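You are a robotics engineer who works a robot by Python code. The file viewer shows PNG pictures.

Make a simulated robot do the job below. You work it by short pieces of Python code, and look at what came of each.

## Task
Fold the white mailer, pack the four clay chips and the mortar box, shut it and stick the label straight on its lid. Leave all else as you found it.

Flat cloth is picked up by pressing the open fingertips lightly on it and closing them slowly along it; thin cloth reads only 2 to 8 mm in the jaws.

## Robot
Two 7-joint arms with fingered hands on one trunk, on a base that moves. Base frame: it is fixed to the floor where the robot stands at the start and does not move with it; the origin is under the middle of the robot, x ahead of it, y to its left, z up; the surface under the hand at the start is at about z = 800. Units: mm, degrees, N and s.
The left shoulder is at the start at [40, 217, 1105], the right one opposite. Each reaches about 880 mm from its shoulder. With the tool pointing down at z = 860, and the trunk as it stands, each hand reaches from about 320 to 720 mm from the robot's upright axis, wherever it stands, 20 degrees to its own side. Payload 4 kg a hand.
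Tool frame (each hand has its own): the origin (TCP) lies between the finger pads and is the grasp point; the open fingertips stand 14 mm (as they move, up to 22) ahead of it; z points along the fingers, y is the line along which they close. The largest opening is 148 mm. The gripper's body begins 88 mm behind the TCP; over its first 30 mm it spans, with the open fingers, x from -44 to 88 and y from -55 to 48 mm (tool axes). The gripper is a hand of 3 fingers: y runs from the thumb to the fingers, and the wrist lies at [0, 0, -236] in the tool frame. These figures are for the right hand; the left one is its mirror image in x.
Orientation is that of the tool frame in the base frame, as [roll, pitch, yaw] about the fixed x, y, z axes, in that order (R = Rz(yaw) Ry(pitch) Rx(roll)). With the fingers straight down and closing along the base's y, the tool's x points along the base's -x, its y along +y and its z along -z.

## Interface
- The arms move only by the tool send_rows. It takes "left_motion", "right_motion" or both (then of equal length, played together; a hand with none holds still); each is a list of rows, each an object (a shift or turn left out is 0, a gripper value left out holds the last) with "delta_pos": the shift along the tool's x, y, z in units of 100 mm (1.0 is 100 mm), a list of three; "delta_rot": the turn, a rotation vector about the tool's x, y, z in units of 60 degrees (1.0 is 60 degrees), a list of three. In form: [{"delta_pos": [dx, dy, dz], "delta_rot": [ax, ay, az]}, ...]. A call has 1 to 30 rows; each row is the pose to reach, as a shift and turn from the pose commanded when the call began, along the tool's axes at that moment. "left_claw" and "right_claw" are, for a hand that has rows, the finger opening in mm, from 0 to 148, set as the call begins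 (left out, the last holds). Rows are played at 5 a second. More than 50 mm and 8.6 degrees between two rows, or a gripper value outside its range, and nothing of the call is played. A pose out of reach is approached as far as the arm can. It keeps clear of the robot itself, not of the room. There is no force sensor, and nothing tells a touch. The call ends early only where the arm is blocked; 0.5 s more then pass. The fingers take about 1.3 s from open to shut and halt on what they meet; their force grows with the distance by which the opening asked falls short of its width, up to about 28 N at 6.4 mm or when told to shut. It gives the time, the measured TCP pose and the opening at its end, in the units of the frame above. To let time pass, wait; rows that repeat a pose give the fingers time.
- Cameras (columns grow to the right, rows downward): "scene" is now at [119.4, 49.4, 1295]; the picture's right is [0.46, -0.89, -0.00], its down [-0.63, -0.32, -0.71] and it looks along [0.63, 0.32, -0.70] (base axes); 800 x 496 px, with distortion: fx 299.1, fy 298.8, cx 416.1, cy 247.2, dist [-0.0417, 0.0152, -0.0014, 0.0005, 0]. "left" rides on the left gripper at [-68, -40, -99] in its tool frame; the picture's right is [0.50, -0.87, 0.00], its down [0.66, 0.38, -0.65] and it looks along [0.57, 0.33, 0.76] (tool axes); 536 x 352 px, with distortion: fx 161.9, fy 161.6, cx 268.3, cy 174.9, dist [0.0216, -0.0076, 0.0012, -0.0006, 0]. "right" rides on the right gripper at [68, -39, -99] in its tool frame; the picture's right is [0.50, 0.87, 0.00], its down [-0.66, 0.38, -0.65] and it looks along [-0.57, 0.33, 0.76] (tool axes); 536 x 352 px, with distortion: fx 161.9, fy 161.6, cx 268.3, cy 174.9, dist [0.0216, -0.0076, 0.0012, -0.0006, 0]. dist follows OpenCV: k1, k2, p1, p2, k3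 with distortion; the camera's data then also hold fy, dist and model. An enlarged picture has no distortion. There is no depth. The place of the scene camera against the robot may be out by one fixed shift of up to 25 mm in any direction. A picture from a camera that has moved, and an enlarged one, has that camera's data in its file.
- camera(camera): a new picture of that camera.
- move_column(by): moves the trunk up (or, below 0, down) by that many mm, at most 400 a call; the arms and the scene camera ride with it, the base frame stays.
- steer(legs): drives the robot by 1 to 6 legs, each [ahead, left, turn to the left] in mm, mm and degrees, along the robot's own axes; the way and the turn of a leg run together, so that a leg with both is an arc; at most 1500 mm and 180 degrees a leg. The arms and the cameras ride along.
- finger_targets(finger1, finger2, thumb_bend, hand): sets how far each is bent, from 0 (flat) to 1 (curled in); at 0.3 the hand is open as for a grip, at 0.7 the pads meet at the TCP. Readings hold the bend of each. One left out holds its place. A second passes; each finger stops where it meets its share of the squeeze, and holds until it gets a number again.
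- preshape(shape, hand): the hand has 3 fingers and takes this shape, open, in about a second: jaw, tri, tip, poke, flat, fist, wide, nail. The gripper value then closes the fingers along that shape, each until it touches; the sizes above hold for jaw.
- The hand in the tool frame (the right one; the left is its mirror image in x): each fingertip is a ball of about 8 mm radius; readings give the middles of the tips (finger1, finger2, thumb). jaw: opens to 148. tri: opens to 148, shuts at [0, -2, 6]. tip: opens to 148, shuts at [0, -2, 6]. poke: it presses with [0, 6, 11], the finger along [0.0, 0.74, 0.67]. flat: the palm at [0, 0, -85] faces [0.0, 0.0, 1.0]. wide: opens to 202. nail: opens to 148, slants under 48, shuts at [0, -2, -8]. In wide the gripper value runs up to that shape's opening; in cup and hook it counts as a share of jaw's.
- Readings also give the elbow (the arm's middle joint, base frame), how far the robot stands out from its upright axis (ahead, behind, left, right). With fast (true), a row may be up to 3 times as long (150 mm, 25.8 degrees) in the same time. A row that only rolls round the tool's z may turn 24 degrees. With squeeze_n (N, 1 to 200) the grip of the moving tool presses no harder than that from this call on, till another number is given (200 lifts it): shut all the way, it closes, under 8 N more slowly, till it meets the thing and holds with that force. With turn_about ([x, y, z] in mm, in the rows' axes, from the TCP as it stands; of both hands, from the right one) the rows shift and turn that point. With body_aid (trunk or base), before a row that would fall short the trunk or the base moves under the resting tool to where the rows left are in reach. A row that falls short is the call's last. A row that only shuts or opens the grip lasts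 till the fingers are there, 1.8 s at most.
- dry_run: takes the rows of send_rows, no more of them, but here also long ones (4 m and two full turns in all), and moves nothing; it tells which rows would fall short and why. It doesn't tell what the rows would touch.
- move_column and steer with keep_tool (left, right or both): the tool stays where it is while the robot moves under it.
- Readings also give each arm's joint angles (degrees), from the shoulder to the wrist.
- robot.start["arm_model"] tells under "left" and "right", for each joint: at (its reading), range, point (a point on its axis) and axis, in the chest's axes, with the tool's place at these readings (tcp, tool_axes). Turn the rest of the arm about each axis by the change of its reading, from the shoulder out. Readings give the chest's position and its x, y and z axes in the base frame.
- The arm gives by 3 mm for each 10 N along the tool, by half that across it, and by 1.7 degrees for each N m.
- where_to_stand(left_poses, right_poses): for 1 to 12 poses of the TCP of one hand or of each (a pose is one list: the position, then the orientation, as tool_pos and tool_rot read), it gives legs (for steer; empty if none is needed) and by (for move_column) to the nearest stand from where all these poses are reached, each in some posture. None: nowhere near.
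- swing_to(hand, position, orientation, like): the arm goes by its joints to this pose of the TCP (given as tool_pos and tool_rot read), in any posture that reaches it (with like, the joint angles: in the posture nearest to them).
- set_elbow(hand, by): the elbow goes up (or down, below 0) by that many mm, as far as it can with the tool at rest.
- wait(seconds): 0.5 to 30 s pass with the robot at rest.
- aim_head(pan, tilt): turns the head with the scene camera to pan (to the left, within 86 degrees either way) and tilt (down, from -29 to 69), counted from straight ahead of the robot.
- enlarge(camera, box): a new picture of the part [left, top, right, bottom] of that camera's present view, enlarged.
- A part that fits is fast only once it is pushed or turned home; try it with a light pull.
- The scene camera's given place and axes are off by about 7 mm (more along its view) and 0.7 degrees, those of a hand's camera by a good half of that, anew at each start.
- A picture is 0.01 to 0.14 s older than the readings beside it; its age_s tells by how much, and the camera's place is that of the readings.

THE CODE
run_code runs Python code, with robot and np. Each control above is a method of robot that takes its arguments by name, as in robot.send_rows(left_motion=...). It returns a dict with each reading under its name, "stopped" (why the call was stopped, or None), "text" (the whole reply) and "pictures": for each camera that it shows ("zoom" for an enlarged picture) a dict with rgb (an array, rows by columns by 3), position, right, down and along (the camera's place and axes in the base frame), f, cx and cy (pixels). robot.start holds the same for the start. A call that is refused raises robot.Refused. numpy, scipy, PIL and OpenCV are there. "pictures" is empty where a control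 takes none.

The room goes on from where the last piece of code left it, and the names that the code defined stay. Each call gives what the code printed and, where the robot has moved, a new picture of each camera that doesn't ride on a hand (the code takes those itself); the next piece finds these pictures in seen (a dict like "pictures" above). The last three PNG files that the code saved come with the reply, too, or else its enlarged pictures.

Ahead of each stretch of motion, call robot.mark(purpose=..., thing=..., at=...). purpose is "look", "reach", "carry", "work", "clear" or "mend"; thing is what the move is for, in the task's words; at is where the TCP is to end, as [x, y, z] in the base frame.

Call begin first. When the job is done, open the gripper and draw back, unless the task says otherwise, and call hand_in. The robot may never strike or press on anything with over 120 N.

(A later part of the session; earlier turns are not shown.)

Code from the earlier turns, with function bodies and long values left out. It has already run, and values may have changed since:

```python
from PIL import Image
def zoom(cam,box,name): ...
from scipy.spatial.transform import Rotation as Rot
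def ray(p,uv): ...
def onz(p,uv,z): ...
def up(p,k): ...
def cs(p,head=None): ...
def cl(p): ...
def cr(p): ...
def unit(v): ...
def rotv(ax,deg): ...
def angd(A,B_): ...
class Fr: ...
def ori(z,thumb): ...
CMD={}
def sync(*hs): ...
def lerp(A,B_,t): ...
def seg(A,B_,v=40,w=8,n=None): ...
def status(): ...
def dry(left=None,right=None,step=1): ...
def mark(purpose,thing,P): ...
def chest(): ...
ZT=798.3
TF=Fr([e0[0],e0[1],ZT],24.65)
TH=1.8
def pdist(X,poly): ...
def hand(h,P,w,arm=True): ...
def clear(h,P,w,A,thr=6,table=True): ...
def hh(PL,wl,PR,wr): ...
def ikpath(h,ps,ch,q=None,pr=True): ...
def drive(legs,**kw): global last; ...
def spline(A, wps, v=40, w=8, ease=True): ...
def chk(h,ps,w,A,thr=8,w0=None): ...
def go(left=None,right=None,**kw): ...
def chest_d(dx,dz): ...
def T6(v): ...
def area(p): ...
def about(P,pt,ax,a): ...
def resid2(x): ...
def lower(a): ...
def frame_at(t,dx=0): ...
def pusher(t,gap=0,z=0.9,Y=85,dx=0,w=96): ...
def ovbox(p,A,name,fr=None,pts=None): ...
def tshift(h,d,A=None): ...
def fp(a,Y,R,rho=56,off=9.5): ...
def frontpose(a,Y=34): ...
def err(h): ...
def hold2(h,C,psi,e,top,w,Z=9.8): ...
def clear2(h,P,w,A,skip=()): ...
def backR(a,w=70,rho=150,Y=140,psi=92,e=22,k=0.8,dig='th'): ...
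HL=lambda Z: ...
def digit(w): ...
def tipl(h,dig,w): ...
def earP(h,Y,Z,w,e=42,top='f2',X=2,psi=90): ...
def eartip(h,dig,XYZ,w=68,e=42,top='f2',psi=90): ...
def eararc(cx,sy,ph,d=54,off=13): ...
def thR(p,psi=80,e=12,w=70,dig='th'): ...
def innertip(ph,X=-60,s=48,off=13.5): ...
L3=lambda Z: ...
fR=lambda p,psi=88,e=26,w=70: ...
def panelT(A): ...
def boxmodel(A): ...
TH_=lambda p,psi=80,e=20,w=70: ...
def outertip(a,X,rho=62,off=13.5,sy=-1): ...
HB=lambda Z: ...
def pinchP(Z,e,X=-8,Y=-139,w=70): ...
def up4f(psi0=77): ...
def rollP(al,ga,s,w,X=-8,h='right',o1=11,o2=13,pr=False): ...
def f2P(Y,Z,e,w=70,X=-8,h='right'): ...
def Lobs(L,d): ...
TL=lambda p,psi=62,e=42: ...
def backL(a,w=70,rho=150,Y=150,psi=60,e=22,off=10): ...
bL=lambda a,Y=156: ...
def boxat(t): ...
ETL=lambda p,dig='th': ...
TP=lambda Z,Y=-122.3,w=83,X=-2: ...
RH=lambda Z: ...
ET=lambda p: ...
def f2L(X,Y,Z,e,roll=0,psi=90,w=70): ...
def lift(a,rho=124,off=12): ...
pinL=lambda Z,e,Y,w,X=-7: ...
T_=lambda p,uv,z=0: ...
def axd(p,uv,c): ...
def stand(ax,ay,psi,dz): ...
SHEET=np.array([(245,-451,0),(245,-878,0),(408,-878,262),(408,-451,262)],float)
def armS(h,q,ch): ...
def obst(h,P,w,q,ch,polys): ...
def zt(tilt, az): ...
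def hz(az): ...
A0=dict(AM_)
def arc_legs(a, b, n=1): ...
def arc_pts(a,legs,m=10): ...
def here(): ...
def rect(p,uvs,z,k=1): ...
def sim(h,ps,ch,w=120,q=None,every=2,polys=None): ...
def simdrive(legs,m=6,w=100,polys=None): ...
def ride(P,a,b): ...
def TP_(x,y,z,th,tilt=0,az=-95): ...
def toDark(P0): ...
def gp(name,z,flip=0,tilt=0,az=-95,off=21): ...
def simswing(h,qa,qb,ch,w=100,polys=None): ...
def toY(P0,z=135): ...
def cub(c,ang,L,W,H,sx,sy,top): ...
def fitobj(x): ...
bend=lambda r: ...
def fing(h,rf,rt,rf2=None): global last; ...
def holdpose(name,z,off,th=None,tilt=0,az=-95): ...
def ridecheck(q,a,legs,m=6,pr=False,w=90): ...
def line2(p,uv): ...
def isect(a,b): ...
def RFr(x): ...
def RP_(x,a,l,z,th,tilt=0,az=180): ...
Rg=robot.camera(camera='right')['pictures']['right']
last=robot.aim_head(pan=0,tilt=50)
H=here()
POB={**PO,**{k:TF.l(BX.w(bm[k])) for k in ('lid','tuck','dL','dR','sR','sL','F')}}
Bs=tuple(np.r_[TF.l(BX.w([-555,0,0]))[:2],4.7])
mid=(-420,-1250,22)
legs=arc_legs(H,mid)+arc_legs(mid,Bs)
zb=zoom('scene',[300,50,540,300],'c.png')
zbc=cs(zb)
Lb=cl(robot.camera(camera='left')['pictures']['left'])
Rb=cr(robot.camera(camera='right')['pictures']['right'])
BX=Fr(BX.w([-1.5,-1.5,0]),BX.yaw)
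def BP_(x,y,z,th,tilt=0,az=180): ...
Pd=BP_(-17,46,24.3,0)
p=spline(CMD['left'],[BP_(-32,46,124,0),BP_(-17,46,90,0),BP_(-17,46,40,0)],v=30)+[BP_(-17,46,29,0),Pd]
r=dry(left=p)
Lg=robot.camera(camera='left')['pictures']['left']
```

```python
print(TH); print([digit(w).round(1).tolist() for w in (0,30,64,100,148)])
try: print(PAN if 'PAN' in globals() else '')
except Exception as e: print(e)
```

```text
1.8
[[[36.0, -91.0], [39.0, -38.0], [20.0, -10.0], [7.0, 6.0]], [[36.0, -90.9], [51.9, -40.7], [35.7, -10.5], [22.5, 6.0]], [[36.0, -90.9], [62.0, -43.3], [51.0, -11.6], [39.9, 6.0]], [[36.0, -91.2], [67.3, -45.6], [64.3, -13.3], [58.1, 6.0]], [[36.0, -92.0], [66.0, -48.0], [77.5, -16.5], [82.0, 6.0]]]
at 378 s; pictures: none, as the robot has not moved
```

```python
def lidpt(A,s,Y,n):  # s from the hinge, n from the mid-plane toward the inner face
    return (panelT(A)['lid']@[154.3+s,Y,.9+n,1])[:3]
def tuckpt(A,d,Y,n): return (panelT(A)['tuck']@[315+d,Y,.9+n,1])[:3]
def flappt(A,m,s,w,n): return (panelT(A)['d'+m]@[154.3+s,(115+w)*(1 if m=='L' else -1),.9+n,1])[:3]
from scipy.optimize import brentq
def crow(tau,d,psi,dl,YB,gA=0,gB=0,r=40):
    A={**A0,'tuck':tau};z=np.array([np.sin(np.radians(psi))*np.cos(np.radians(dl)),-np.cos(np.radians(psi))*np.cos(np.radians(dl)),-np.sin(np.radians(dl))])
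    Bp=tuckpt(A,d,YB,-9.4-gB)
    def Ap(s):
        a=lidpt(A,s,YB,9.4+gA);a[1]+=((Bp-a)@z)/z[1];return a
    s=brentq(lambda s:np.linalg.norm(Ap(s)-Bp)-r*3**.5,60,160);a=Ap(s);x=unit(Bp-a);y=np.cross(z,x)
    return ((a+Bp)/2-.5*r*y-6*z,np.c_[x,y,z]),s,a
def crowpath(t): return dict(tau=112*t,d=np.interp(t,[0,.4,1],[47,54,52]),psi=np.interp(t,[0,1],[6,24]),dl=18,YB=np.interp(t,[0,1],[86,80]))
for t in np.linspace(0,1,8):
    k=crowpath(t);P,s_,a=crow(**k);print(round(k['tau']),'sA',round(s_),'YA',round(a[1]),P[0].round(),clear('left',P,64,{**A0,'tuck':k['tau']},thr=9))
    S_,N_=hand('left',P,64);bm=boxmodel({**A0,'tuck':k['tau']});m=~np.isin(N_,['f1T','f2T','f1d','f2d'])
    print('     others',{n:(str(N_[m][(pdist(S_[m,:3],bm[n])-S_[m,3]).argmin()]),round(float((pdist(S_[m,:3],bm[n])-S_[m,3]).min()),1)) for n in ('lid','tuck','dL')})
T1=[BX.W(crow(**crowpath(t))[0]) for t in np.linspace(0,1,13)]
q=ikpath('left',seg(CMD['left'],BP_(-17,46,140,0))+seg(BP_(-17,46,140,0),T1[0])+T1,chest())
```

```text
0 sA 144 YA 104 [111. 105. 246.] {'lid': ('f1T', 0.4), 'tuck': ('f2m', -6.1), 'dL': ('f1d', 4.0)}
     others {'lid': ('f1m', 10.3), 'tuck': ('f2m', -6.1), 'dL': ('f1m', 8.8)}
16 sA 145 YA 106 [104. 104. 253.] {'lid': ('f1T', 0.5), 'tuck': ('f2m', -4.2), 'dL': ('f1d', 3.2)}
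     others {'lid': ('f1m', 9.9), 'tuck': ('f2m', -4.2), 'dL': ('f1m', 7.8)}
32 sA 145 YA 107 [ 97. 104. 257.] {'lid': ('f1T', 0.5), 'tuck': ('f2m', -2.6), 'dL': ('f1d', 2.3)}
     others {'lid': ('f1m', 9.7), 'tuck': ('f2m', -2.6), 'dL': ('f1m', 6.4)}
48 sA 144 YA 109 [ 88. 104. 258.] {'lid': ('f1T', 0.5), 'tuck': ('f2d', -0.6), 'dL': ('f1d', 1.6)}
     others {'lid': ('f1m', 9.8), 'tuck': ('f2m', -0.6), 'dL': ('f1m', 4.8)}
64 sA 139 YA 111 [ 81. 103. 253.] {'lid': ('f1T', 0.5), 'tuck': ('f2T', 0.5), 'dL': ('f1d', 1.3)}
     others {'lid': ('f1m', 10.2), 'tuck': ('f2m', 1.5), 'dL': ('f1m', 3.7)}
80 sA 132 YA 112 [ 75. 103. 245.] {'lid': ('f1T', 0.5), 'tuck': ('f2T', 0.5), 'dL': ('f1T', 1.1)}
     others {'lid': ('f1m', 10.9), 'tuck': ('f2m', 4.2), 'dL': ('f1m', 3.0)}
96 sA 122 YA 113 [ 72. 103. 234.] {'lid': ('f1T', 0.5), 'tuck': ('f2T', 0.5), 'dL': ('f1T', 0.7)}
     others {'lid': ('f1m', 11.9), 'tuck': ('f2m', 7.8), 'dL': ('f1m', 3.1)}
112 sA 107 YA 114 [ 72. 104. 219.] {'lid': ('f1T', 0.5), 'tuck': ('f2T', 0.5), 'dL': ('f1T', 0.6)}
     others {'lid': ('thT', 6.4), 'tuck': ('thT', 6.4), 'dL': ('f1m', 3.9)}
    0 [  88.   15.  -87.   82. -129.  113.   30.] 0.0 elbow [-155.  289.  289.]
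    6 [  87.   25.  -67.   71. -114.  108.   21.] 0.0 elbow [-171.  348.  298.]
    13 [ 76.  25. -41.  49. -93.  98.  11.] 0.0 elbow [-179.  355.  240.]
    14 [ 74.  26. -40.  53. -93.  95.   8.] 0.0 elbow [-184.  363.  233.]
    19 [ 67.  31. -36.  75. -96.  82.  -8.] 0.0 elbow [-209.  397.  200.]
    25 [  58.   35.  -34.   89. -103.   70.  -10.] 0.0 elbow [-239.  416.  159.]
at 378 s; pictures: none, as the robot has not moved
```

```python
def crow(tau,d,psi,dl,YB,gA=0,gB=0,r=40):
    A={**A0,'tuck':tau};z=np.array([np.sin(np.radians(psi))*np.cos(np.radians(dl)),-np.cos(np.radians(psi))*np.cos(np.radians(dl)),-np.sin(np.radians(dl))])
    Bp=tuckpt(A,d,YB,-9.4-gB)
    def Ap(s):
        a=lidpt(A,s,YB,9.4+gA);a[1]+=((Bp-a)@z)/z[1];return a
    s=brentq(lambda s:np.linalg.norm(Ap(s)-Bp)-r*3**.5,60,170);a=Ap(s);u=unit(Bp-a);v=np.cross(z,u)
    R=np.c_[u,v,z]@np.c_[[.5,-.866,0],[.866,.5,0],[0,0,1]].T;R=Rot.from_matrix(R).as_matrix()
    return (Bp-R@[0,-r,6],R),s,a
def crowpath(t): return dict(tau=112*t,d=np.interp(t,[0,.4,1],[46,52,52]),psi=np.interp(t,[0,.5,1],[18,28,38]),dl=12,YB=np.interp(t,[0,1],[84,94]))
for t in np.linspace(0,1,8):
    k=crowpath(t);P,s_,a=crow(**k)
    S_,N_=hand('left',P,64);bm=boxmodel({**A0,'tuck':k['tau']});m=~np.isin(N_,['f1T','thT','f1d','thd'])
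    print(round(k['tau']),'sA',round(s_),'YA',round(a[1]),P[0].round(),clear('left',P,64,{**A0,'tuck':k['tau']},thr=3),'others',{n:(str(N_[m][(pdist(S_[m,:3],bm[n])-S_[m,3]).argmin()]),round(float((pdist(S_[m,:3],bm[n])-S_[m,3]).min()),1)) for n in ('lid','tuck','dL')})
T1=[BX.W(crow(**crowpath(t))[0]) for t in np.linspace(0,1,13)]
q=ikpath('left',seg(CMD['left'],BP_(-17,46,140,0))+seg(BP_(-17,46,140,0),T1[0])+T1,chest())
```

```text
0 sA 140 YA 92 [ 73.  86. 253.] {'lid': ('f1T', 0.5), 'tuck': ('thm', 0.4), 'dL': ('f1m', 2.6)} others {'lid': ('f1m', 2.0), 'tuck': ('thm', 0.4), 'dL': ('f1m', 2.6)}
16 sA 142 YA 98 [ 65.  90. 251.] {'lid': ('f1T', 0.5), 'tuck': ('thT', 0.4), 'dL': ('f1m', 0.8)} others {'lid': ('f1m', 1.2), 'tuck': ('thm', 2.1), 'dL': ('f1m', 0.8)}
32 sA 142 YA 105 [ 58.  94. 247.] {'lid': ('f1d', 0.2), 'tuck': ('thT', 0.4), 'dL': ('f1m', -0.2)} others {'lid': ('f1m', 4.3), 'tuck': ('thm', 3.5), 'dL': ('f1m', -0.2)}
48 sA 142 YA 113 [ 52. 100. 239.] {'lid': ('f1T', 0.6), 'tuck': ('thT', 0.4), 'dL': ('f1m', -0.9)} others {'lid': ('f1m', 10.7), 'tuck': ('thm', 5.3), 'dL': ('f1m', -0.9)}
64 sA 140 YA 120 [ 48. 105. 230.] {'lid': ('f1T', 2.0), 'tuck': ('thT', 0.4), 'dL': ('f1m', -1.0)} others {'lid': ('f1m', 17.5), 'tuck': ('thm', 7.6), 'dL': ('f1m', -1.0)}
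80 sA 135 YA 127 [ 46. 109. 218.] {'tuck': ('thT', 0.4), 'dL': ('f1m', -0.6)} others {'lid': ('f1m', 23.6), 'tuck': ('thm', 10.3), 'dL': ('f1m', -0.6)}
96 sA 128 YA 132 [ 46. 113. 206.] {'tuck': ('thT', 0.4), 'dL': ('f1m', 0.1)} others {'lid': ('f1m', 28.7), 'tuck': ('thm', 13.2), 'dL': ('f1m', 0.1)}
112 sA 115 YA 136 [ 46. 116. 192.] {'tuck': ('thT', 0.4), 'dL': ('f1T', 0.6)} others {'lid': ('f1m', 32.6), 'tuck': ('thm', 16.0), 'dL': ('f1m', 1.1)}
    0 [  88.   15.  -87.   82. -129.  113.   30.] 0.0 elbow [-155.  289.  289.]
    6 [  86.   30.  -67.   93. -123.   99.   24.] 0.0 elbow [-183.  377.  290.]
    13 [ 61.  32. -34.  83. -93.  71. -17.] 0.0 elbow [-225.  403.  170.]
    20 [  54.   39.  -34.  100. -102.   58.  -43.] 0.0 elbow [-263.  438.  147.]
    26 [  46.   42.  -35.  109. -116.   47.  -50.] 0.0 elbow [-295.  455.  124.]
at 378 s; pictures: none, as the robot has not moved
```

```python
def crowinfo(k):
    P,s_,a=crow(**k);S_,N_=hand('left',P,64);bm=boxmodel({**A0,'tuck':k['tau']});m=~np.isin(N_,['f1T','thT','f1d','thd'])
    o={n:(str(N_[m][(pdist(S_[m,:3],bm[n])-S_[m,3]).argmin()]),round(float((pdist(S_[m,:3],bm[n])-S_[m,3]).min()),1)) for n in ('lid','tuck','dL')}
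    return P,s_,a,o
def crowpath(t): return dict(tau=112*t,d=np.interp(t,[0,.4,1],[46,52,52]),psi=np.interp(t,[0,.5,1],[22,33,40]),dl=np.interp(t,[0,.5,1],[10,12,20]),YB=np.interp(t,[0,.5,1],[94,78,70]))
for t in np.linspace(0,1,9):
    k=crowpath(t);P,s_,a,o=crowinfo(k);print(round(k['tau']),'sA',round(s_),'YA',round(a[1]),P[0].round(),clear('left',P,64,{**A0,'tuck':k['tau']},thr=0.2),o)
T1=[BX.W(crow(**crowpath(t))[0]) for t in np.linspace(0,1,13)]
q=ikpath('left',seg(CMD['left'],BP_(-17,46,140,0))+seg(BP_(-17,46,140,0),T1[0])+T1,chest())
print([ (round(np.linalg.norm(b[0]-a[0]),1),round(angd(a[1],b[1]),1)) for a,b in zip(T1,T1[1:])])
```

```text
0 sA 140 YA 98 [ 73.  93. 253.] {'tuck': ('thd', 0.0)} {'lid': ('f1m', 3.4), 'tuck': ('thm', 0.3), 'dL': ('f1m', 3.3)}
14 sA 141 YA 100 [ 66.  92. 251.] {} {'lid': ('f1m', 2.9), 'tuck': ('thm', 0.6), 'dL': ('f1m', 2.3)}
28 sA 142 YA 102 [ 60.  91. 248.] {} {'lid': ('f1m', 3.6), 'tuck': ('thm', 1.7), 'dL': ('f1m', 1.4)}
42 sA 143 YA 106 [ 54.  91. 242.] {} {'lid': ('f1m', 5.7), 'tuck': ('thm', 3.3), 'dL': ('f1m', 0.8)}
56 sA 143 YA 109 [ 50.  92. 235.] {} {'lid': ('f1m', 8.2), 'tuck': ('thm', 5.4), 'dL': ('f1m', 0.5)}
70 sA 142 YA 114 [ 48.  95. 227.] {} {'lid': ('f1m', 12.1), 'tuck': ('thm', 8.4), 'dL': ('f1m', 0.4)}
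84 sA 140 YA 117 [ 47.  97. 218.] {} {'lid': ('f1m', 14.2), 'tuck': ('thm', 11.5), 'dL': ('f1m', 0.5)}
98 sA 134 YA 118 [ 46.  98. 208.] {} {'lid': ('f1m', 14.9), 'tuck': ('thm', 14.5), 'dL': ('f1m', 0.8)}
112 sA 123 YA 118 [ 46.  98. 196.] {} {'lid': ('f1m', 14.9), 'tuck': ('thm', 17.2), 'dL': ('f1m', 1.3)}
    0 [  88.   15.  -87.   82. -129.  113.   30.] 0.0 elbow [-155.  289.  289.]
    6 [  86.   30.  -67.   95. -124.   98.   26.] 0.0 elbow [-185.  381.  288.]
    13 [ 58.  34. -32.  88. -95.  65. -11.] 0.0 elbow [-236.  410.  157.]
    20 [  54.   40.  -37.  105. -111.   52.  -32.] 0.0 elbow [-264.  441.  149.]
    26 [  57.   44.  -46.  111. -126.   53.  -43.] 0.0 elbow [-269.  457.  167.]
[(np.float64(4.7), np.float64(7.4)), (np.float64(4.8), np.float64(7.9)), (np.float64(5.0), np.float64(8.2)), (np.float64(5.1), np.float64(8.6)), (np.float64(5.3), np.float64(8.7)), (np.float64(5.8), np.float64(8.0)), (np.float64(6.0), np.float64(8.0)), (np.float64(6.0), np.float64(7.3)), (np.float64(6.1), np.float64(6.3)), (np.float64(6.5), np.float64(4.8)), (np.float64(7.2), np.float64(3.0)), (np.float64(8.0), np.float64(1.7))]
at 378 s; pictures: none, as the robot has not moved
```

```python
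def rollz(P,a,loc=(0,0,0)):
    R=P[1]@rotv([0,0,1],a);return (P[0]+P[1]@np.array(loc,float)-R@np.array(loc,float),R)
C0=crow(**crowpath(0))[0];midAB=(np.array([0,-40,6.])+np.array([-34.6,20,6]))/2
for a in (25,-25):
    Pp=rollz(C0,a,midAB);print(a,[(Pp[0]+Pp[1]@tipl('left',d,64)).round() for d in ('th','f1','f2')],clear('left',Pp,64,A0,thr=14))
```

```text
25 [array([ 89.,  88., 281.]), array([ 96., 104., 213.]), array([ 37.,  76., 237.])] {'lid': ('f1d', -5.4), 'tuck': ('thT', -4.4), 'dL': ('f1m', -11.4)}
-25 [array([115., 100., 273.]), array([ 70.,  92., 221.]), array([ 52.,  73., 285.])] {'lid': ('f1T', 12.6), 'tuck': ('thT', 12.5)}
at 378 s; pictures: none, as the robot has not moved
```

```python
Pp=rollz(C0,-25,midAB);PW=(Pp[0]+[-2,135,18],Pp[1])
C_=CMD['left']
pL=spline(C_,[BP_(-17,46,70,0),BP_(-20,52,125,2),lerp(BP_(-15,150,200,5),BX.W((np.array([-15,150,200.]),PW[1])),.4),BX.W(PW)],v=42)
Pr1=BP_(-30,-46,130,0);Pdr=BP_(-19,-46,24.4,0)
pR=spline(CMD['right'],[BP_(-150,-210,138,-28),Pr1],v=27,w=6)
print(len(pL),len(pR));chk('left',pL,[50,50,92],A0,thr=20) if 0 else None
best={}
for i,P in enumerate(pL):
    for k,v in clear('left',BX.L(P),[50,50,93],A0,22).items():
        if k not in best or v[1]<best[k][1]: best[k]=(*v,i)
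print(best);chk('right',pR,62,A0,thr=40)
print([hh(BX.L(pL[min(i,len(pL)-1)]),93,BX.L(pR[min(i,len(pR)-1)]),80)[2] for i in range(max(len(pL),len(pR)))])
dry(left=pL,right=pR);ikpath('left',pL,chest());ikpath('right',pR+seg(Pr1,Pdr),chest());print(PW[0].round())
```

```text
13 15
{}
right 15 rows {}
[291.7, 263.0, 245.2, 244.2, 249.5, 257.7, 260.5, 261.5, 263.5, 266.2, 267.5, 261.1, 252.1, 227.9, 203.8]
every row is in reach
left fingertips at the last pose, as now bent (base frame): [[233.0, 609.0, 1043.0], [228.0, 587.0, 1097.0], [277.0, 648.0, 1094.0]]
right fingertips at the last pose, as now bent (base frame): [[281.0, 299.0, 925.0], [261.0, 335.0, 923.0], [323.0, 346.0, 923.0]]
    0 [  88.   15.  -87.   82. -129.  113.   30.] 0.0 elbow [-155.  289.  290.]
    3 [  92.   26.  -76.   92. -125.  114.   32.] 0.0 elbow [-175.  356.  320.]
    6 [  82.   45.  -58.  100. -115.  100.   28.] 0.0 elbow [-237.  459.  277.]
    9 [ 69.  50. -42.  92. -99.  86.  15.] 0.0 elbow [-272.  488.  235.]
    12 [ 62.  44. -29.  75. -84.  81.  -5.] 0.0 elbow [-262.  465.  196.]
    0 [  73.   72.  -53.  138.  156. -139.   -9.] 0.0 elbow [-379. -551.  277.]
    4 [  79.   53.  -59.  128.  157. -146.  -11.] 0.0 elbow [-277. -488.  267.]
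    9 [  79.   32.  -61.  110.  155. -154.  -22.] 0.0 elbow [-195. -385.  254.]
    13 [  78.   16.  -58.   91.  152. -164.  -33.] 0.0 elbow [-161. -288.  242.]
    17 [  62.    8.  -49.   83.  127. -164.  -51.] 0.0 elbow [-184. -240.  145.]
[ 75. 229. 279.]
at 378 s; pictures: scene
```

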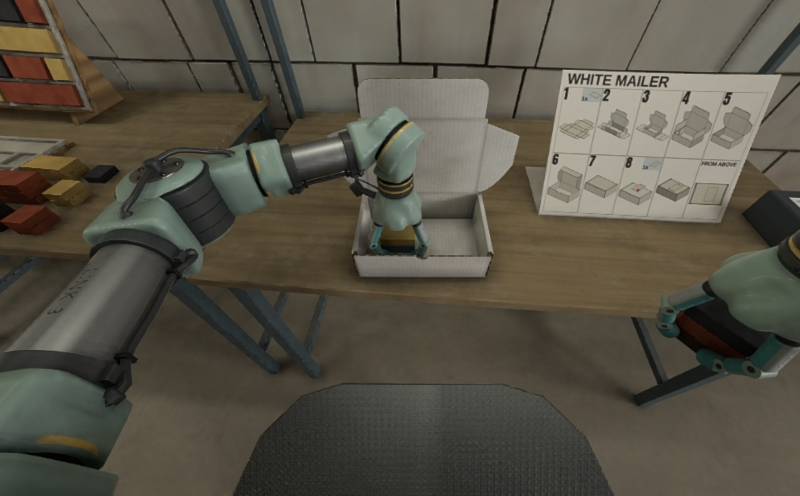

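```python
r=dry(right=pR+seg(Pr1,Pdr));assert 'every row is in reach' in r['text']
mark('carry','stack of three clay chips',Pdr);go(left=pL,right=pR);print(last['right_fingertips'])
Rg=robot.camera(camera='right')['pictures']['right'];ovbox(up(cr(Rg),2),A0,'r.png')
Lw2=robot.camera(camera='left')['pictures']['left'];ovbox(up(cl(Lw2),2),A0,'l.png')
```

```text
right hand would fall short: row 17, 18 (row 17: the arm would meet the other arm; short by 10.0 mm and 0.0 degrees; the last pose is in reach with the trunk moved by -50.0 mm; with body_aid the robot looks for a place from which the rows are in reach)
right fingertips at the last pose, as now bent (base frame): [[291.0, 305.0, 819.0], [271.0, 340.0, 818.0], [332.0, 351.0, 817.0]]
Traceback (most recent call last):
  File "code244", line 2, in <module>
    r=dry(right=pR+seg(Pr1,Pdr));assert 'every row is in reach' in r['text']
                                        ^^^^^^^^^^^^^^^^^^^^^^^^^^^^^^^^^^^^
AssertionError
at 378 s; pictures: scene
```

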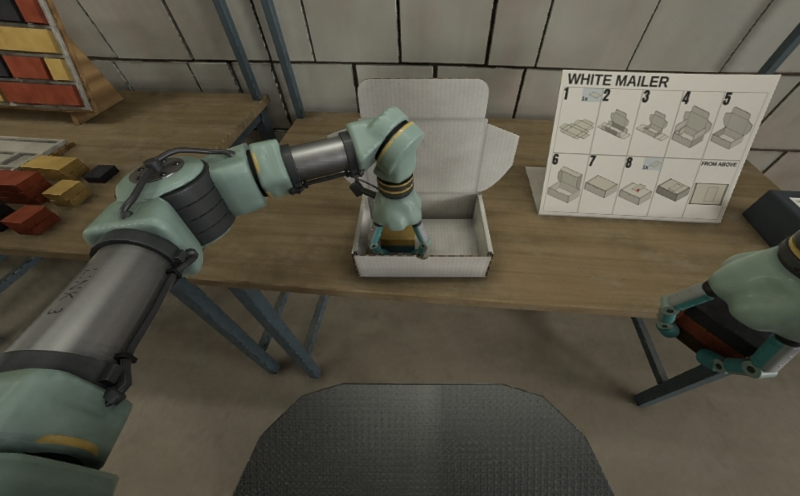

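```python
r=dry(left=pL,right=pR+seg(Pr1,Pdr));assert 'every row is in reach' in r['text']
mark('carry','stack of three clay chips',Pdr);go(left=pL,right=pR);print(last['right_fingertips'])
Rg=robot.camera(camera='right')['pictures']['right'];ovbox(up(cr(Rg),2),A0,'r.png')
Lw2=robot.camera(camera='left')['pictures']['left'];ovbox(up(cl(Lw2),2),A0,'l.png')
```

```text
every row is in reach
left fingertips at the last pose, as now bent (base frame): [[233.0, 609.0, 1043.0], [228.0, 587.0, 1097.0], [277.0, 648.0, 1094.0]]
right fingertips at the last pose, as now bent (base frame): [[291.0, 305.0, 819.0], [271.0, 340.0, 818.0], [332.0, 351.0, 817.0]]
left box [ 75.7 230.2 278.1] err [ 0.8  1.5 -0.7] rot err 0.1 open 61.9 q [ 61.  44. -27.  77. -85.  80.  -3.] elb [-264.  469.  194.]
right box [-30.4 -44.7 129.7] err [-0.4  1.3 -0.3] rot err 0.2 open 46.4 q [  85.   16.  -70.   87.  137. -138.  -58.] elb [-158. -280.  284.]
[[18.5, 11.9, 4.1], [-20.9, 11.3, 5.4], [0.6, -49.2, 7.1]]
at 383 s; pictures: scene, r.png, l.png
```

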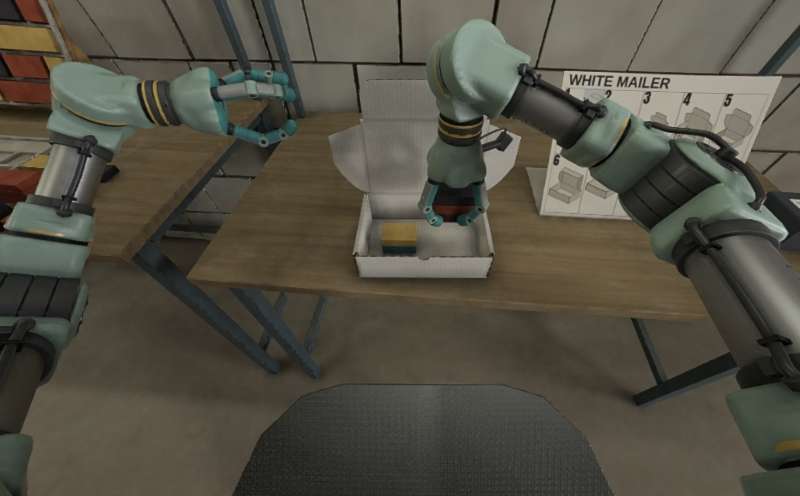

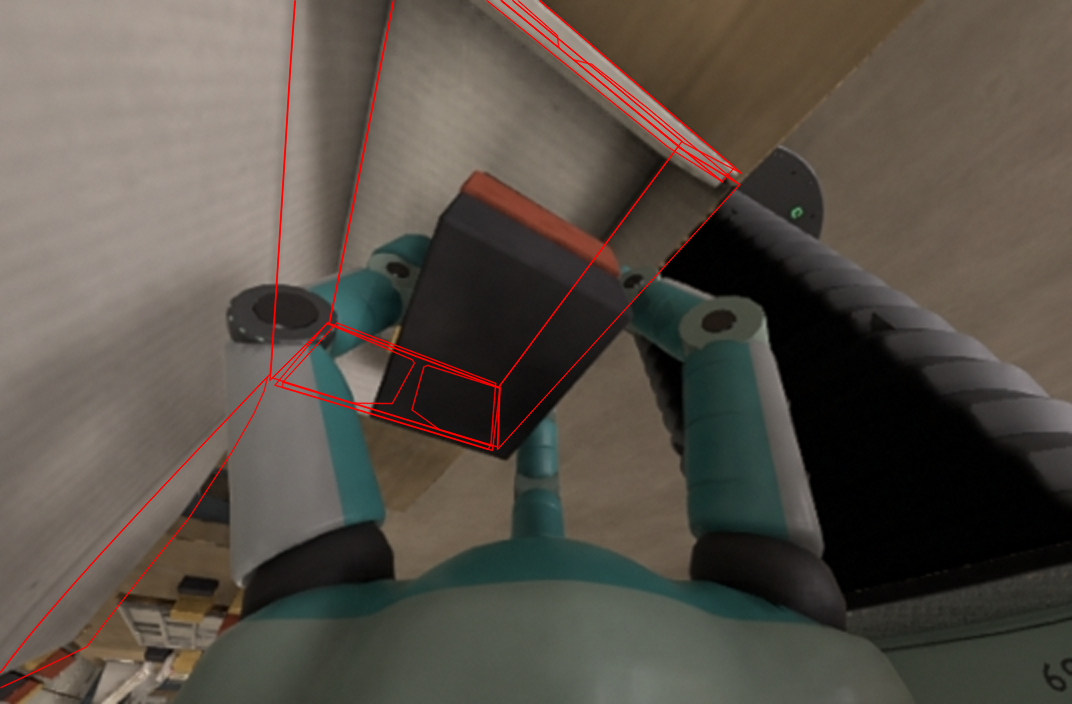

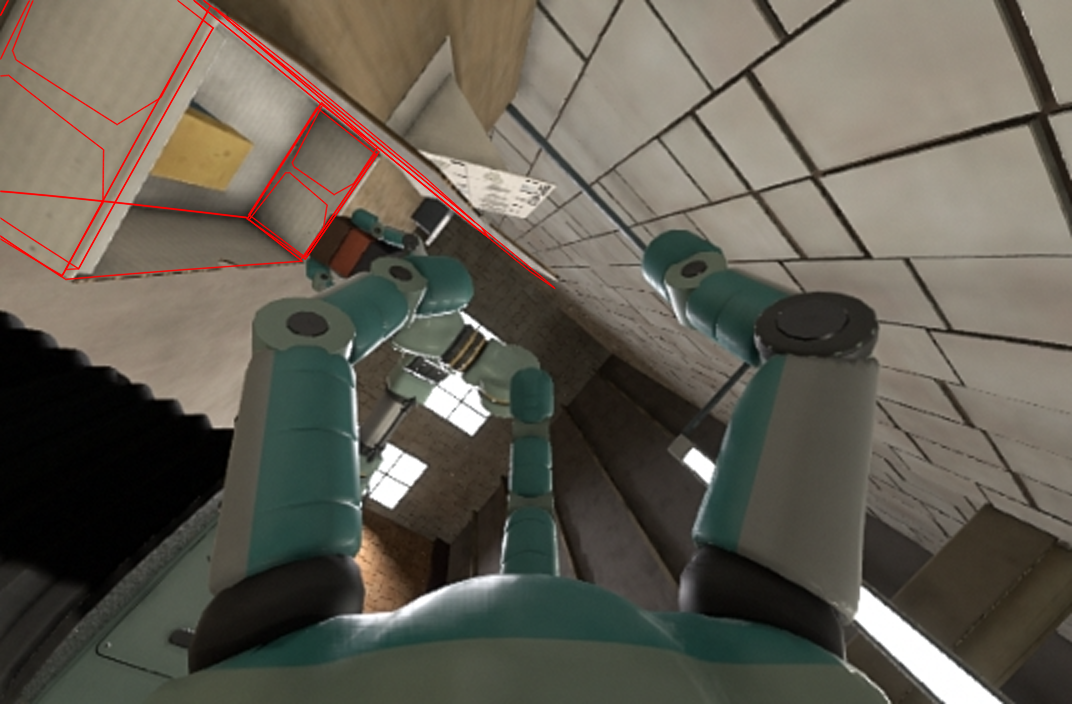

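```python
Pdr=BP_(-19,-43,24.5,0)
p=spline(CMD['right'],[BP_(-20,-43,92,0),BP_(-19,-43,40,0)],v=30)+[BP_(-19,-43,29,0),Pdr]
chk('right',p,66,A0,thr=25);r=dry(right=p);assert 'every row is in reach' in r['text']
mark('carry','stack of three clay chips',Pdr);go(right=p,show=False);print(err('right'))
mark('clear','stack of three clay chips',Pdr);fing('right',36,59)
Rg=robot.camera(camera='right')['pictures']['right'];ovbox(up(cr(Rg),2),A0,'r.png')
zl=zoom('left',[60,0,300,160],'l.png');ovbox(up(cl(zl),2),A0,'l.png')
```

```text
right 6 rows {'FR': ('f1p', 13.6, 4), 'sR': ('f1p', 10.5, 4), 'iR': ('f1p', 10.5, 4), 'base': ('f1T', 8.7, 5), 'oR': ('f1p', 16.8, 4), 'F': ('f1p', 23.8, 5), 'table': ('f1T', 10.5, 5)}
every row is in reach
right fingertips at the last pose, as now bent (base frame): [[289.0, 308.0, 819.0], [269.0, 343.0, 818.0], [331.0, 353.0, 817.0]]
[-0.19  0.96  0.8 ]
t 386.1 tips [[30.9, 18.9, 6.3], [-30.7, 18.1, 6.0], [0.3, -60.4, 6.1]] bend [0.55, 0.55, 0.43] None
at 386 s; pictures: scene, r.png, l.png
```

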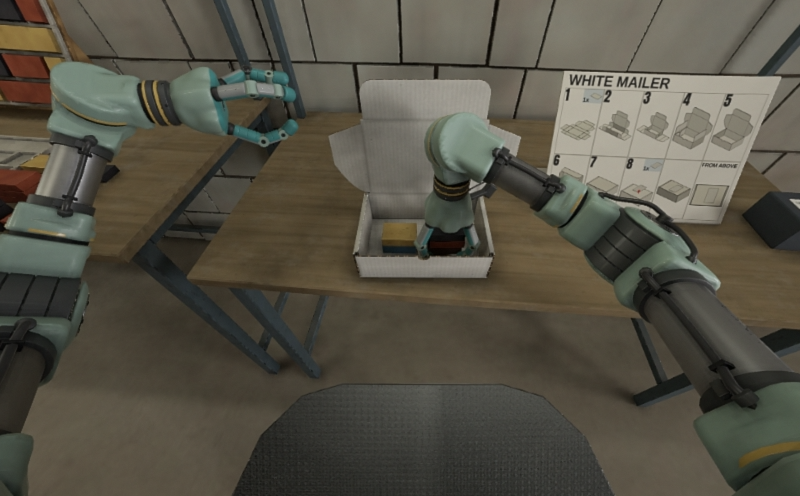

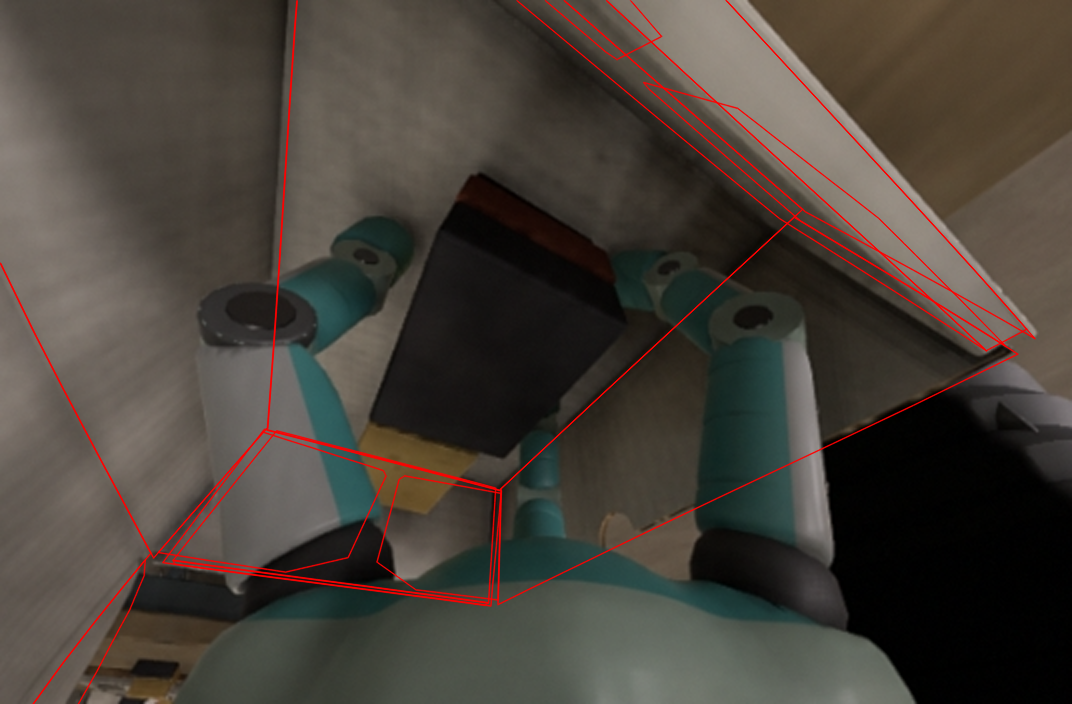

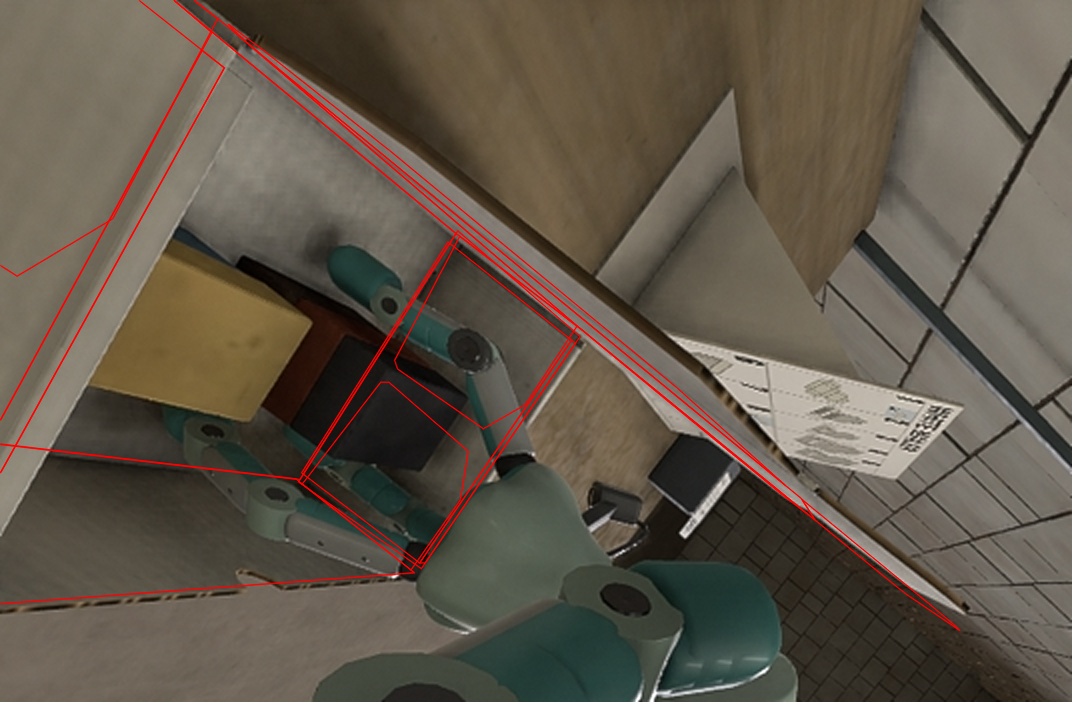

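```python
def pinch(h,al,phi,gam,beta=0,s=115,w=38,tau=53,back=0,dn=0,base=None):
    m='L' if h=='left' else 'R';b=base or A0;A={**b,'lid':b['lid']+phi,'d'+m:al,'tuck':tau}
    o=flappt(A,m,s,w,0);S_=flappt(A,m,s+1,w,0)-o;W_=flappt(A,m,s,w+1,0)-o;N_=flappt(A,m,s,w,1)-o
    g=np.radians(gam);z=-(np.cos(g)*S_+np.sin(g)*W_);y=N_;b_=np.radians(beta)
    z,y=z*np.cos(b_)+y*np.sin(b_),y*np.cos(b_)-z*np.sin(b_);R=np.c_[np.cross(y,z),y,z]
    return (o+dn*N_-R@[0,1,6]-back*z,R),A
def pinfo(h,P,A,w=[24,24,0]):
    S_,N_=hand(h,P,w);bm=boxmodel(A);o={}
    for n in bm:
        m=np.ones(len(N_),bool) if n[0]!='d' else np.array([x[-1] not in 'Td' or x in('cam',) for x in N_])
        d=pdist(S_[m,:3],bm[n])-S_[m,3]
        if d.min()<14: o[n]=(str(N_[m][d.argmin()]),round(float(d.min()),1))
    o['minZ']=round((S_[:,2]-S_[:,3]).min());return o
for gam in (25,32,40):
  for s_ in (115,105):
    print('gam',gam,'s',s_)
    for al,phi,be in ((0,0,-8),(50,0,0),(96,0,8),(96,25,10),(94,44,10)):
        P,A=pinch('left',al,phi,gam,be,s=s_);print('  ',al,phi,pinfo('left',P,A),'wrist',(P[0]-236*P[1][:,2]).round())
```

```text
gam 25 s 115
   0 0 {'tuck': ('f2p', 11.1), 'dL': ('f2m', 7.1), 'minZ': 173} wrist [ 65. 254. 407.]
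   50 0 {'tuck': ('f2p', -8.4), 'dL': ('f2m', 5.0), 'minZ': 175} wrist [ -9. 206. 412.]
   96 0 {'lid': ('f2m', 7.1), 'tuck': ('f2p', -9.2), 'dL': ('f2m', 2.5), 'minZ': 176} wrist [-44. 135. 411.]
   96 25 {'lid': ('f2m', 7.4), 'tuck': ('f2p', -9.0), 'dL': ('f2m', 1.9), 'minZ': 146} wrist [-174.  143.  323.]
   94 44 {'lid': ('f2m', 8.0), 'tuck': ('f2p', -9.4), 'dL': ('f2m', 1.9), 'minZ': 84} wrist [-240.  148.  225.]
gam 25 s 105
   0 0 {'dL': ('f2m', 7.1), 'minZ': 163} wrist [ 65. 254. 397.]
   50 0 {'tuck': ('f2p', -2.3), 'dL': ('f2m', 5.0), 'minZ': 165} wrist [ -9. 206. 402.]
   96 0 {'lid': ('f2m', 6.5), 'tuck': ('f2p', -11.4), 'dL': ('f2m', 2.5), 'minZ': 166} wrist [-44. 135. 401.]
   96 25 {'lid': ('f2m', 6.9), 'tuck': ('f2p', -11.4), 'dL': ('f2m', 1.9), 'minZ': 136} wrist [-170.  143.  313.]
   94 44 {'lid': ('f2m', 7.5), 'tuck': ('f2p', -11.7), 'dL': ('f2m', 1.9), 'minZ': 76} wrist [-233.  148.  218.]
gam 32 s 115
   0 0 {'dL': ('f2m', 7.1), 'minZ': 171} wrist [ 65. 280. 393.]
   50 0 {'tuck': ('f2p', -3.3), 'dL': ('f2m', 5.0), 'minZ': 173} wrist [-29. 223. 398.]
   96 0 {'lid': ('f2m', 11.8), 'tuck': ('f2p', -11.5), 'dL': ('f2m', 2.5), 'minZ': 175} wrist [-70. 132. 397.]
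   96 25 {'lid': ('f2m', 12.1), 'tuck': ('f2p', -11.5), 'dL': ('f2m', 1.9), 'minZ': 142} wrist [-192.  141.  300.]
   94 44 {'lid': ('f2d', 12.6), 'tuck': ('f2p', -11.8), 'dL': ('f2m', 1.9), 'minZ': 69} wrist [-250.  146.  198.]
gam 32 s 105
   0 0 {'dL': ('f2m', 7.1), 'minZ': 161} wrist [ 64. 280. 383.]
   50 0 {'tuck': ('f2p', 3.6), 'dL': ('f2m', 5.0), 'minZ': 163} wrist [-29. 223. 388.]
   96 0 {'lid': ('f2m', 11.8), 'tuck': ('f2p', -7.7), 'dL': ('f2m', 2.5), 'minZ': 165} wrist [-70. 132. 387.]
   96 25 {'lid': ('f2m', 12.1), 'tuck': ('f2p', -7.6), 'dL': ('f2m', 1.9), 'minZ': 133} wrist [-188.  141.  291.]
   94 44 {'lid': ('f2m', 12.6), 'tuck': ('f2p', -7.4), 'dL': ('f2m', 1.9), 'minZ': 61} wrist [-243.  146.  190.]
gam 40 s 115
   0 0 {'dL': ('f2m', 7.1), 'minZ': 169} wrist [ 64. 307. 373.]
   50 0 {'tuck': ('f2p', 2.1), 'dL': ('f2m', 5.0), 'minZ': 171} wrist [-51. 240. 379.]
   96 0 {'tuck': ('f2p', -6.6), 'dL': ('f2m', 2.7), 'minZ': 173} wrist [-98. 129. 379.]
   96 25 {'tuck': ('f2p', -6.7), 'dL': ('f2m', 2.2), 'minZ': 124} wrist [-209.  138.  272.]
   94 44 {'tuck': ('f2p', -6.3), 'dL': ('f2m', 2.2), 'minZ': 52} wrist [-257.  145.  165.]
gam 40 s 105
   0 0 {'dL': ('f2m', 7.1), 'minZ': 159} wrist [ 64. 307. 363.]
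   50 0 {'tuck': ('f2p', 9.1), 'dL': ('f2m', 5.0), 'minZ': 161} wrist [-51. 240. 369.]
   96 0 {'tuck': ('f2p', 1.3), 'dL': ('f2m', 2.5), 'minZ': 163} wrist [-98. 129. 369.]
   96 25 {'tuck': ('f2p', 1.3), 'dL': ('f2m', 1.9), 'minZ': 115} wrist [-205.  138.  262.]
   94 44 {'F': ('f1p', 12.1), 'tuck': ('f2p', 1.7), 'dL': ('f2m', 1.9), 'minZ': 45} wrist [-250.  145.  158.]
at 386 s; pictures: none, as the robot has not moved
```

```python
res=[]
for gam in (30,34,38,42):
  for s_ in (85,92,100):
    for w_ in (34,40):
      m=99;who=None
      for al,phi,be in ((96,0,8),(95,42,10)):
        P,A=pinch('left',al,phi,gam,be,s=s_,w=w_,tau=55);o=pinfo('left',P,A)
        for k,v in o.items():
            if k not in('minZ','dL') and v[1]<m: m=v[1];who=(k,v[0])
      res.append((m,gam,s_,w_,who,o['minZ'],(P[0]-236*P[1][:,2]).round().tolist()))
for r_ in sorted(res,key=lambda r:-r[0])[:8]: print(r_)
```

```text
(10.5, 38, 85, 34, ('tuck', 'f2p'), 43, [-230.0, 142.0, 165.0])
(9.8, 42, 92, 34, ('tuck', 'f2p'), 40, [-237.0, 141.0, 154.0])
(9.3, 42, 85, 34, ('F', 'f1p'), 35, [-232.0, 141.0, 148.0])
(8.8, 38, 85, 40, ('F', 'f1p'), 39, [-234.0, 142.0, 161.0])
(8.6, 38, 92, 40, ('tuck', 'f2p'), 45, [-239.0, 142.0, 166.0])
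(8.4, 34, 85, 40, ('tuck', 'f2p'), 48, [-230.0, 143.0, 177.0])
(7.7, 42, 92, 40, ('F', 'f1p'), 37, [-242.0, 140.0, 150.0])
(6.7, 42, 100, 40, ('tuck', 'f2p'), 43, [-247.0, 140.0, 156.0])
at 386 s; pictures: none, as the robot has not moved
```

```python
zl2=up(cl(zl),2)
def onY(p,uv,Y):
    o=BX.l(np.array(p['position'],float));v=BX.R.T@ray(p,np.array(uv,float))[0];return (o+v*(Y-o[1])/v[1]).round(1)
print('cam',BX.l(np.array(zl2['position'])).round())
for nm,uv,Y in (('flap top outer',(707,371),179.5),('flap outer mid',(560,246),179.5),('flap low',(400,128),160),('hinge',(256,43),118),('tuck crease',(819,493),113),('tuck top',(964,606),95),('flap R top',(672,428),-179.5)):
    X=onY(zl2,uv,Y);print(nm,X,'model X',round(float(np.interp(X[2],[74,303],[86.4,94.4])),1))
print('strip inner',[BX.l(onz(zl2,np.array(u),ZT+75)[0]).round(1) for u in [(250,88),(5,525)]],'front top',[BX.l(onz(zl2,np.array(u),ZT+74)[0]).round(1) for u in [(5,609),(380,580)]])
```

```text
cam [ 88. 348. 248.]
flap top outer [ 97.6 179.5 208.6] model X 91.1
flap outer mid [ 96.6 179.5 175.4] model X 89.9
flap low [ 93.8 160.  133.1] model X 88.5
hinge [ 87.8 118.   76. ] model X 86.5
tuck crease [ 96.8 113.  237.4] model X 92.1
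tuck top [101.7  95.  298.4] model X 94.2
flap R top [  76.5 -179.5  126.7] model X 88.2
strip inner [array([ 78.5, 112.5,  75. ]), array([-56.4, 112.3,  75. ])] front top [array([-88.6,  98.2,  74. ]), array([-89.9, -91.3,  74. ])]
at 386 s; pictures: none, as the robot has not moved
```

```python
A0={**A0,'lid':0.3}
C0=crow(**crowpath(0))[0];Pp=rollz(C0,-25,midAB)
pL=spline(CMD['left'],[BX.W((Pp[0]+[0,55,6],Pp[1])),BX.W(Pp)],v=16)
GAM,SS,WW=36,85,36
PRw,_=pinch('right',0,0,GAM,-6,s=SS,w=WW,back=92,dn=4)
pR=spline(CMD['right'],[BP_(-19,-43,75,0),BP_(-22,-50,130,0),lerp(BP_(-12,-150,215,0),BX.W((np.array([-12,-150,215.]),PRw[1])),.5),BX.W((PRw[0]+[-25,-5,14],PRw[1])),BX.W(PRw)],v=40)
best={}
for i,P in enumerate(pR):
    for k,v in clear('right',BX.L(P),[56,56,103],A0,22).items():
        if k not in best or v[1]<best[k][1]: best[k]=(*v,i)
print(len(pL),len(pR),PRw[0].round(),best);chk('left',pL,64,A0,thr=20)
sim('right',pR,chest(),w=80,every=4,polys={'sheet':SHEET});dry(left=pL,right=pR)
print(min(hh(BX.L(pL[min(i,len(pL)-1)]),64,BX.L(pR[i]),90)[2] for i in range(len(pR))))
# the whole flap sequence, kinematics only
def flapseq(h):
    f=[pinch(h,96*t,0,GAM,-6+14*t,s=SS,w=WW)[0] for t in np.linspace(0,1,13)];l=[pinch(h,96-2*t,44*t,GAM,8+2*t,s=SS,w=WW)[0] for t in np.linspace(0,1,8)[1:]]
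    return [BX.W(P) for P in f],[BX.W(P) for P in l]
f,l=flapseq('right');q=ikpath('right',pR,chest(),pr=False);ikpath('right',seg(pR[-1],f[0])+f+l,chest(),q=q)
```

```text
9 10 [  84. -208.  238.] {}
left 9 rows {'dL': ('f1T', 12.2, 6), 'lid': ('f1T', 12.2, 7), 'tuck': ('thT', 12.5, 8)}
   0 [ 108. -228.   62.] [  76.   14.  -67.   84.  125. -136.  -65.] 0.0 elb [ -15. -468.  226.]
   4 [ 109. -292.  186.] [  87.   27.  -62.   89.  142. -136.  -66.] 0.0 elb [ -24. -549.  296.]
   8 [ 194. -388.  252.] [  86.   32.  -43.   60.  146. -138.  -93.] 0.0 elb [ -37. -582.  299.]
   9 [ 224. -384.  238.] [  87.   27.  -40.   47.  139. -137. -102.] 0.0 elb [ -25. -552.  305.]
right 10 maxerr 0.0 {'sheet': ('thp', 104, 9)}
every row is in reach
left fingertips at the last pose, as now bent (base frame): [[306.0, 493.0, 1025.0], [302.0, 474.0, 1080.0], [349.0, 534.0, 1074.0]]
right fingertips at the last pose, as now bent (base frame): [[453.0, 209.0, 1014.0], [430.0, 254.0, 1050.0], [512.0, 266.0, 1033.0]]
179.0
    0 [  83.   26.  -39.   50.  135. -134. -103.] 0.0 elbow [-177. -349.  284.]
    5 [  73.   28.  -38.   70.  121. -119.  -88.] 0.0 elbow [-191. -362.  225.]
    11 [  72.   33.  -48.   98.  102. -111.  -28.] 0.0 elbow [-206. -388.  220.]
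    17 [  71.   32.  -60.  118.   80. -117.   20.] 0.0 elbow [-205. -382.  211.]
    22 [ 52.  39. -73. 133.  18. -98.  20.] 0.0 elbow [-273. -417.  122.]
at 386 s; pictures: scene
```

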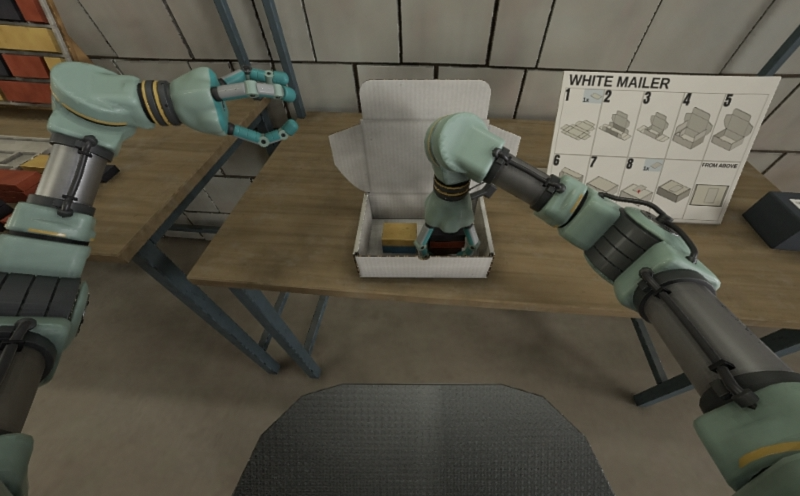

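```python
mark('reach','tuck flap of the mailer',pL[-1]);go(left=pL,right=pR,lc=64)
Lg=cl(robot.camera(camera='left')['pictures']['left']);ovbox(up(Lg,2),A0,'l.png')
Rg=cr(robot.camera(camera='right')['pictures']['right']);ovbox(up(Rg,2),A0,'r.png')
zb=cs(zoom('scene',[300,50,540,300],'c.png'));print(last['left_fingertips'])
```

```text
left box [ 82.6  94.3 260.1] err [ 0.1  1.  -0.9] rot err 0.2 open 64.4 q [ 60.  33. -33.  87. -94.  66.  16.] elb [-227.  411.  163.]
right box [  85.  -208.1  239.3] err [1.2 0.2 1.1] rot err 0.3 open 69.0 q [  87.   27.  -40.   49.  140. -138. -100.] elb [-179. -363.  302.]
[[-35.2, 19.5, 6.4], [33.7, 19.0, 5.7], [0.5, -39.4, 6.1]]
at 390 s; pictures: scene, l.png, r.png, c.png
```

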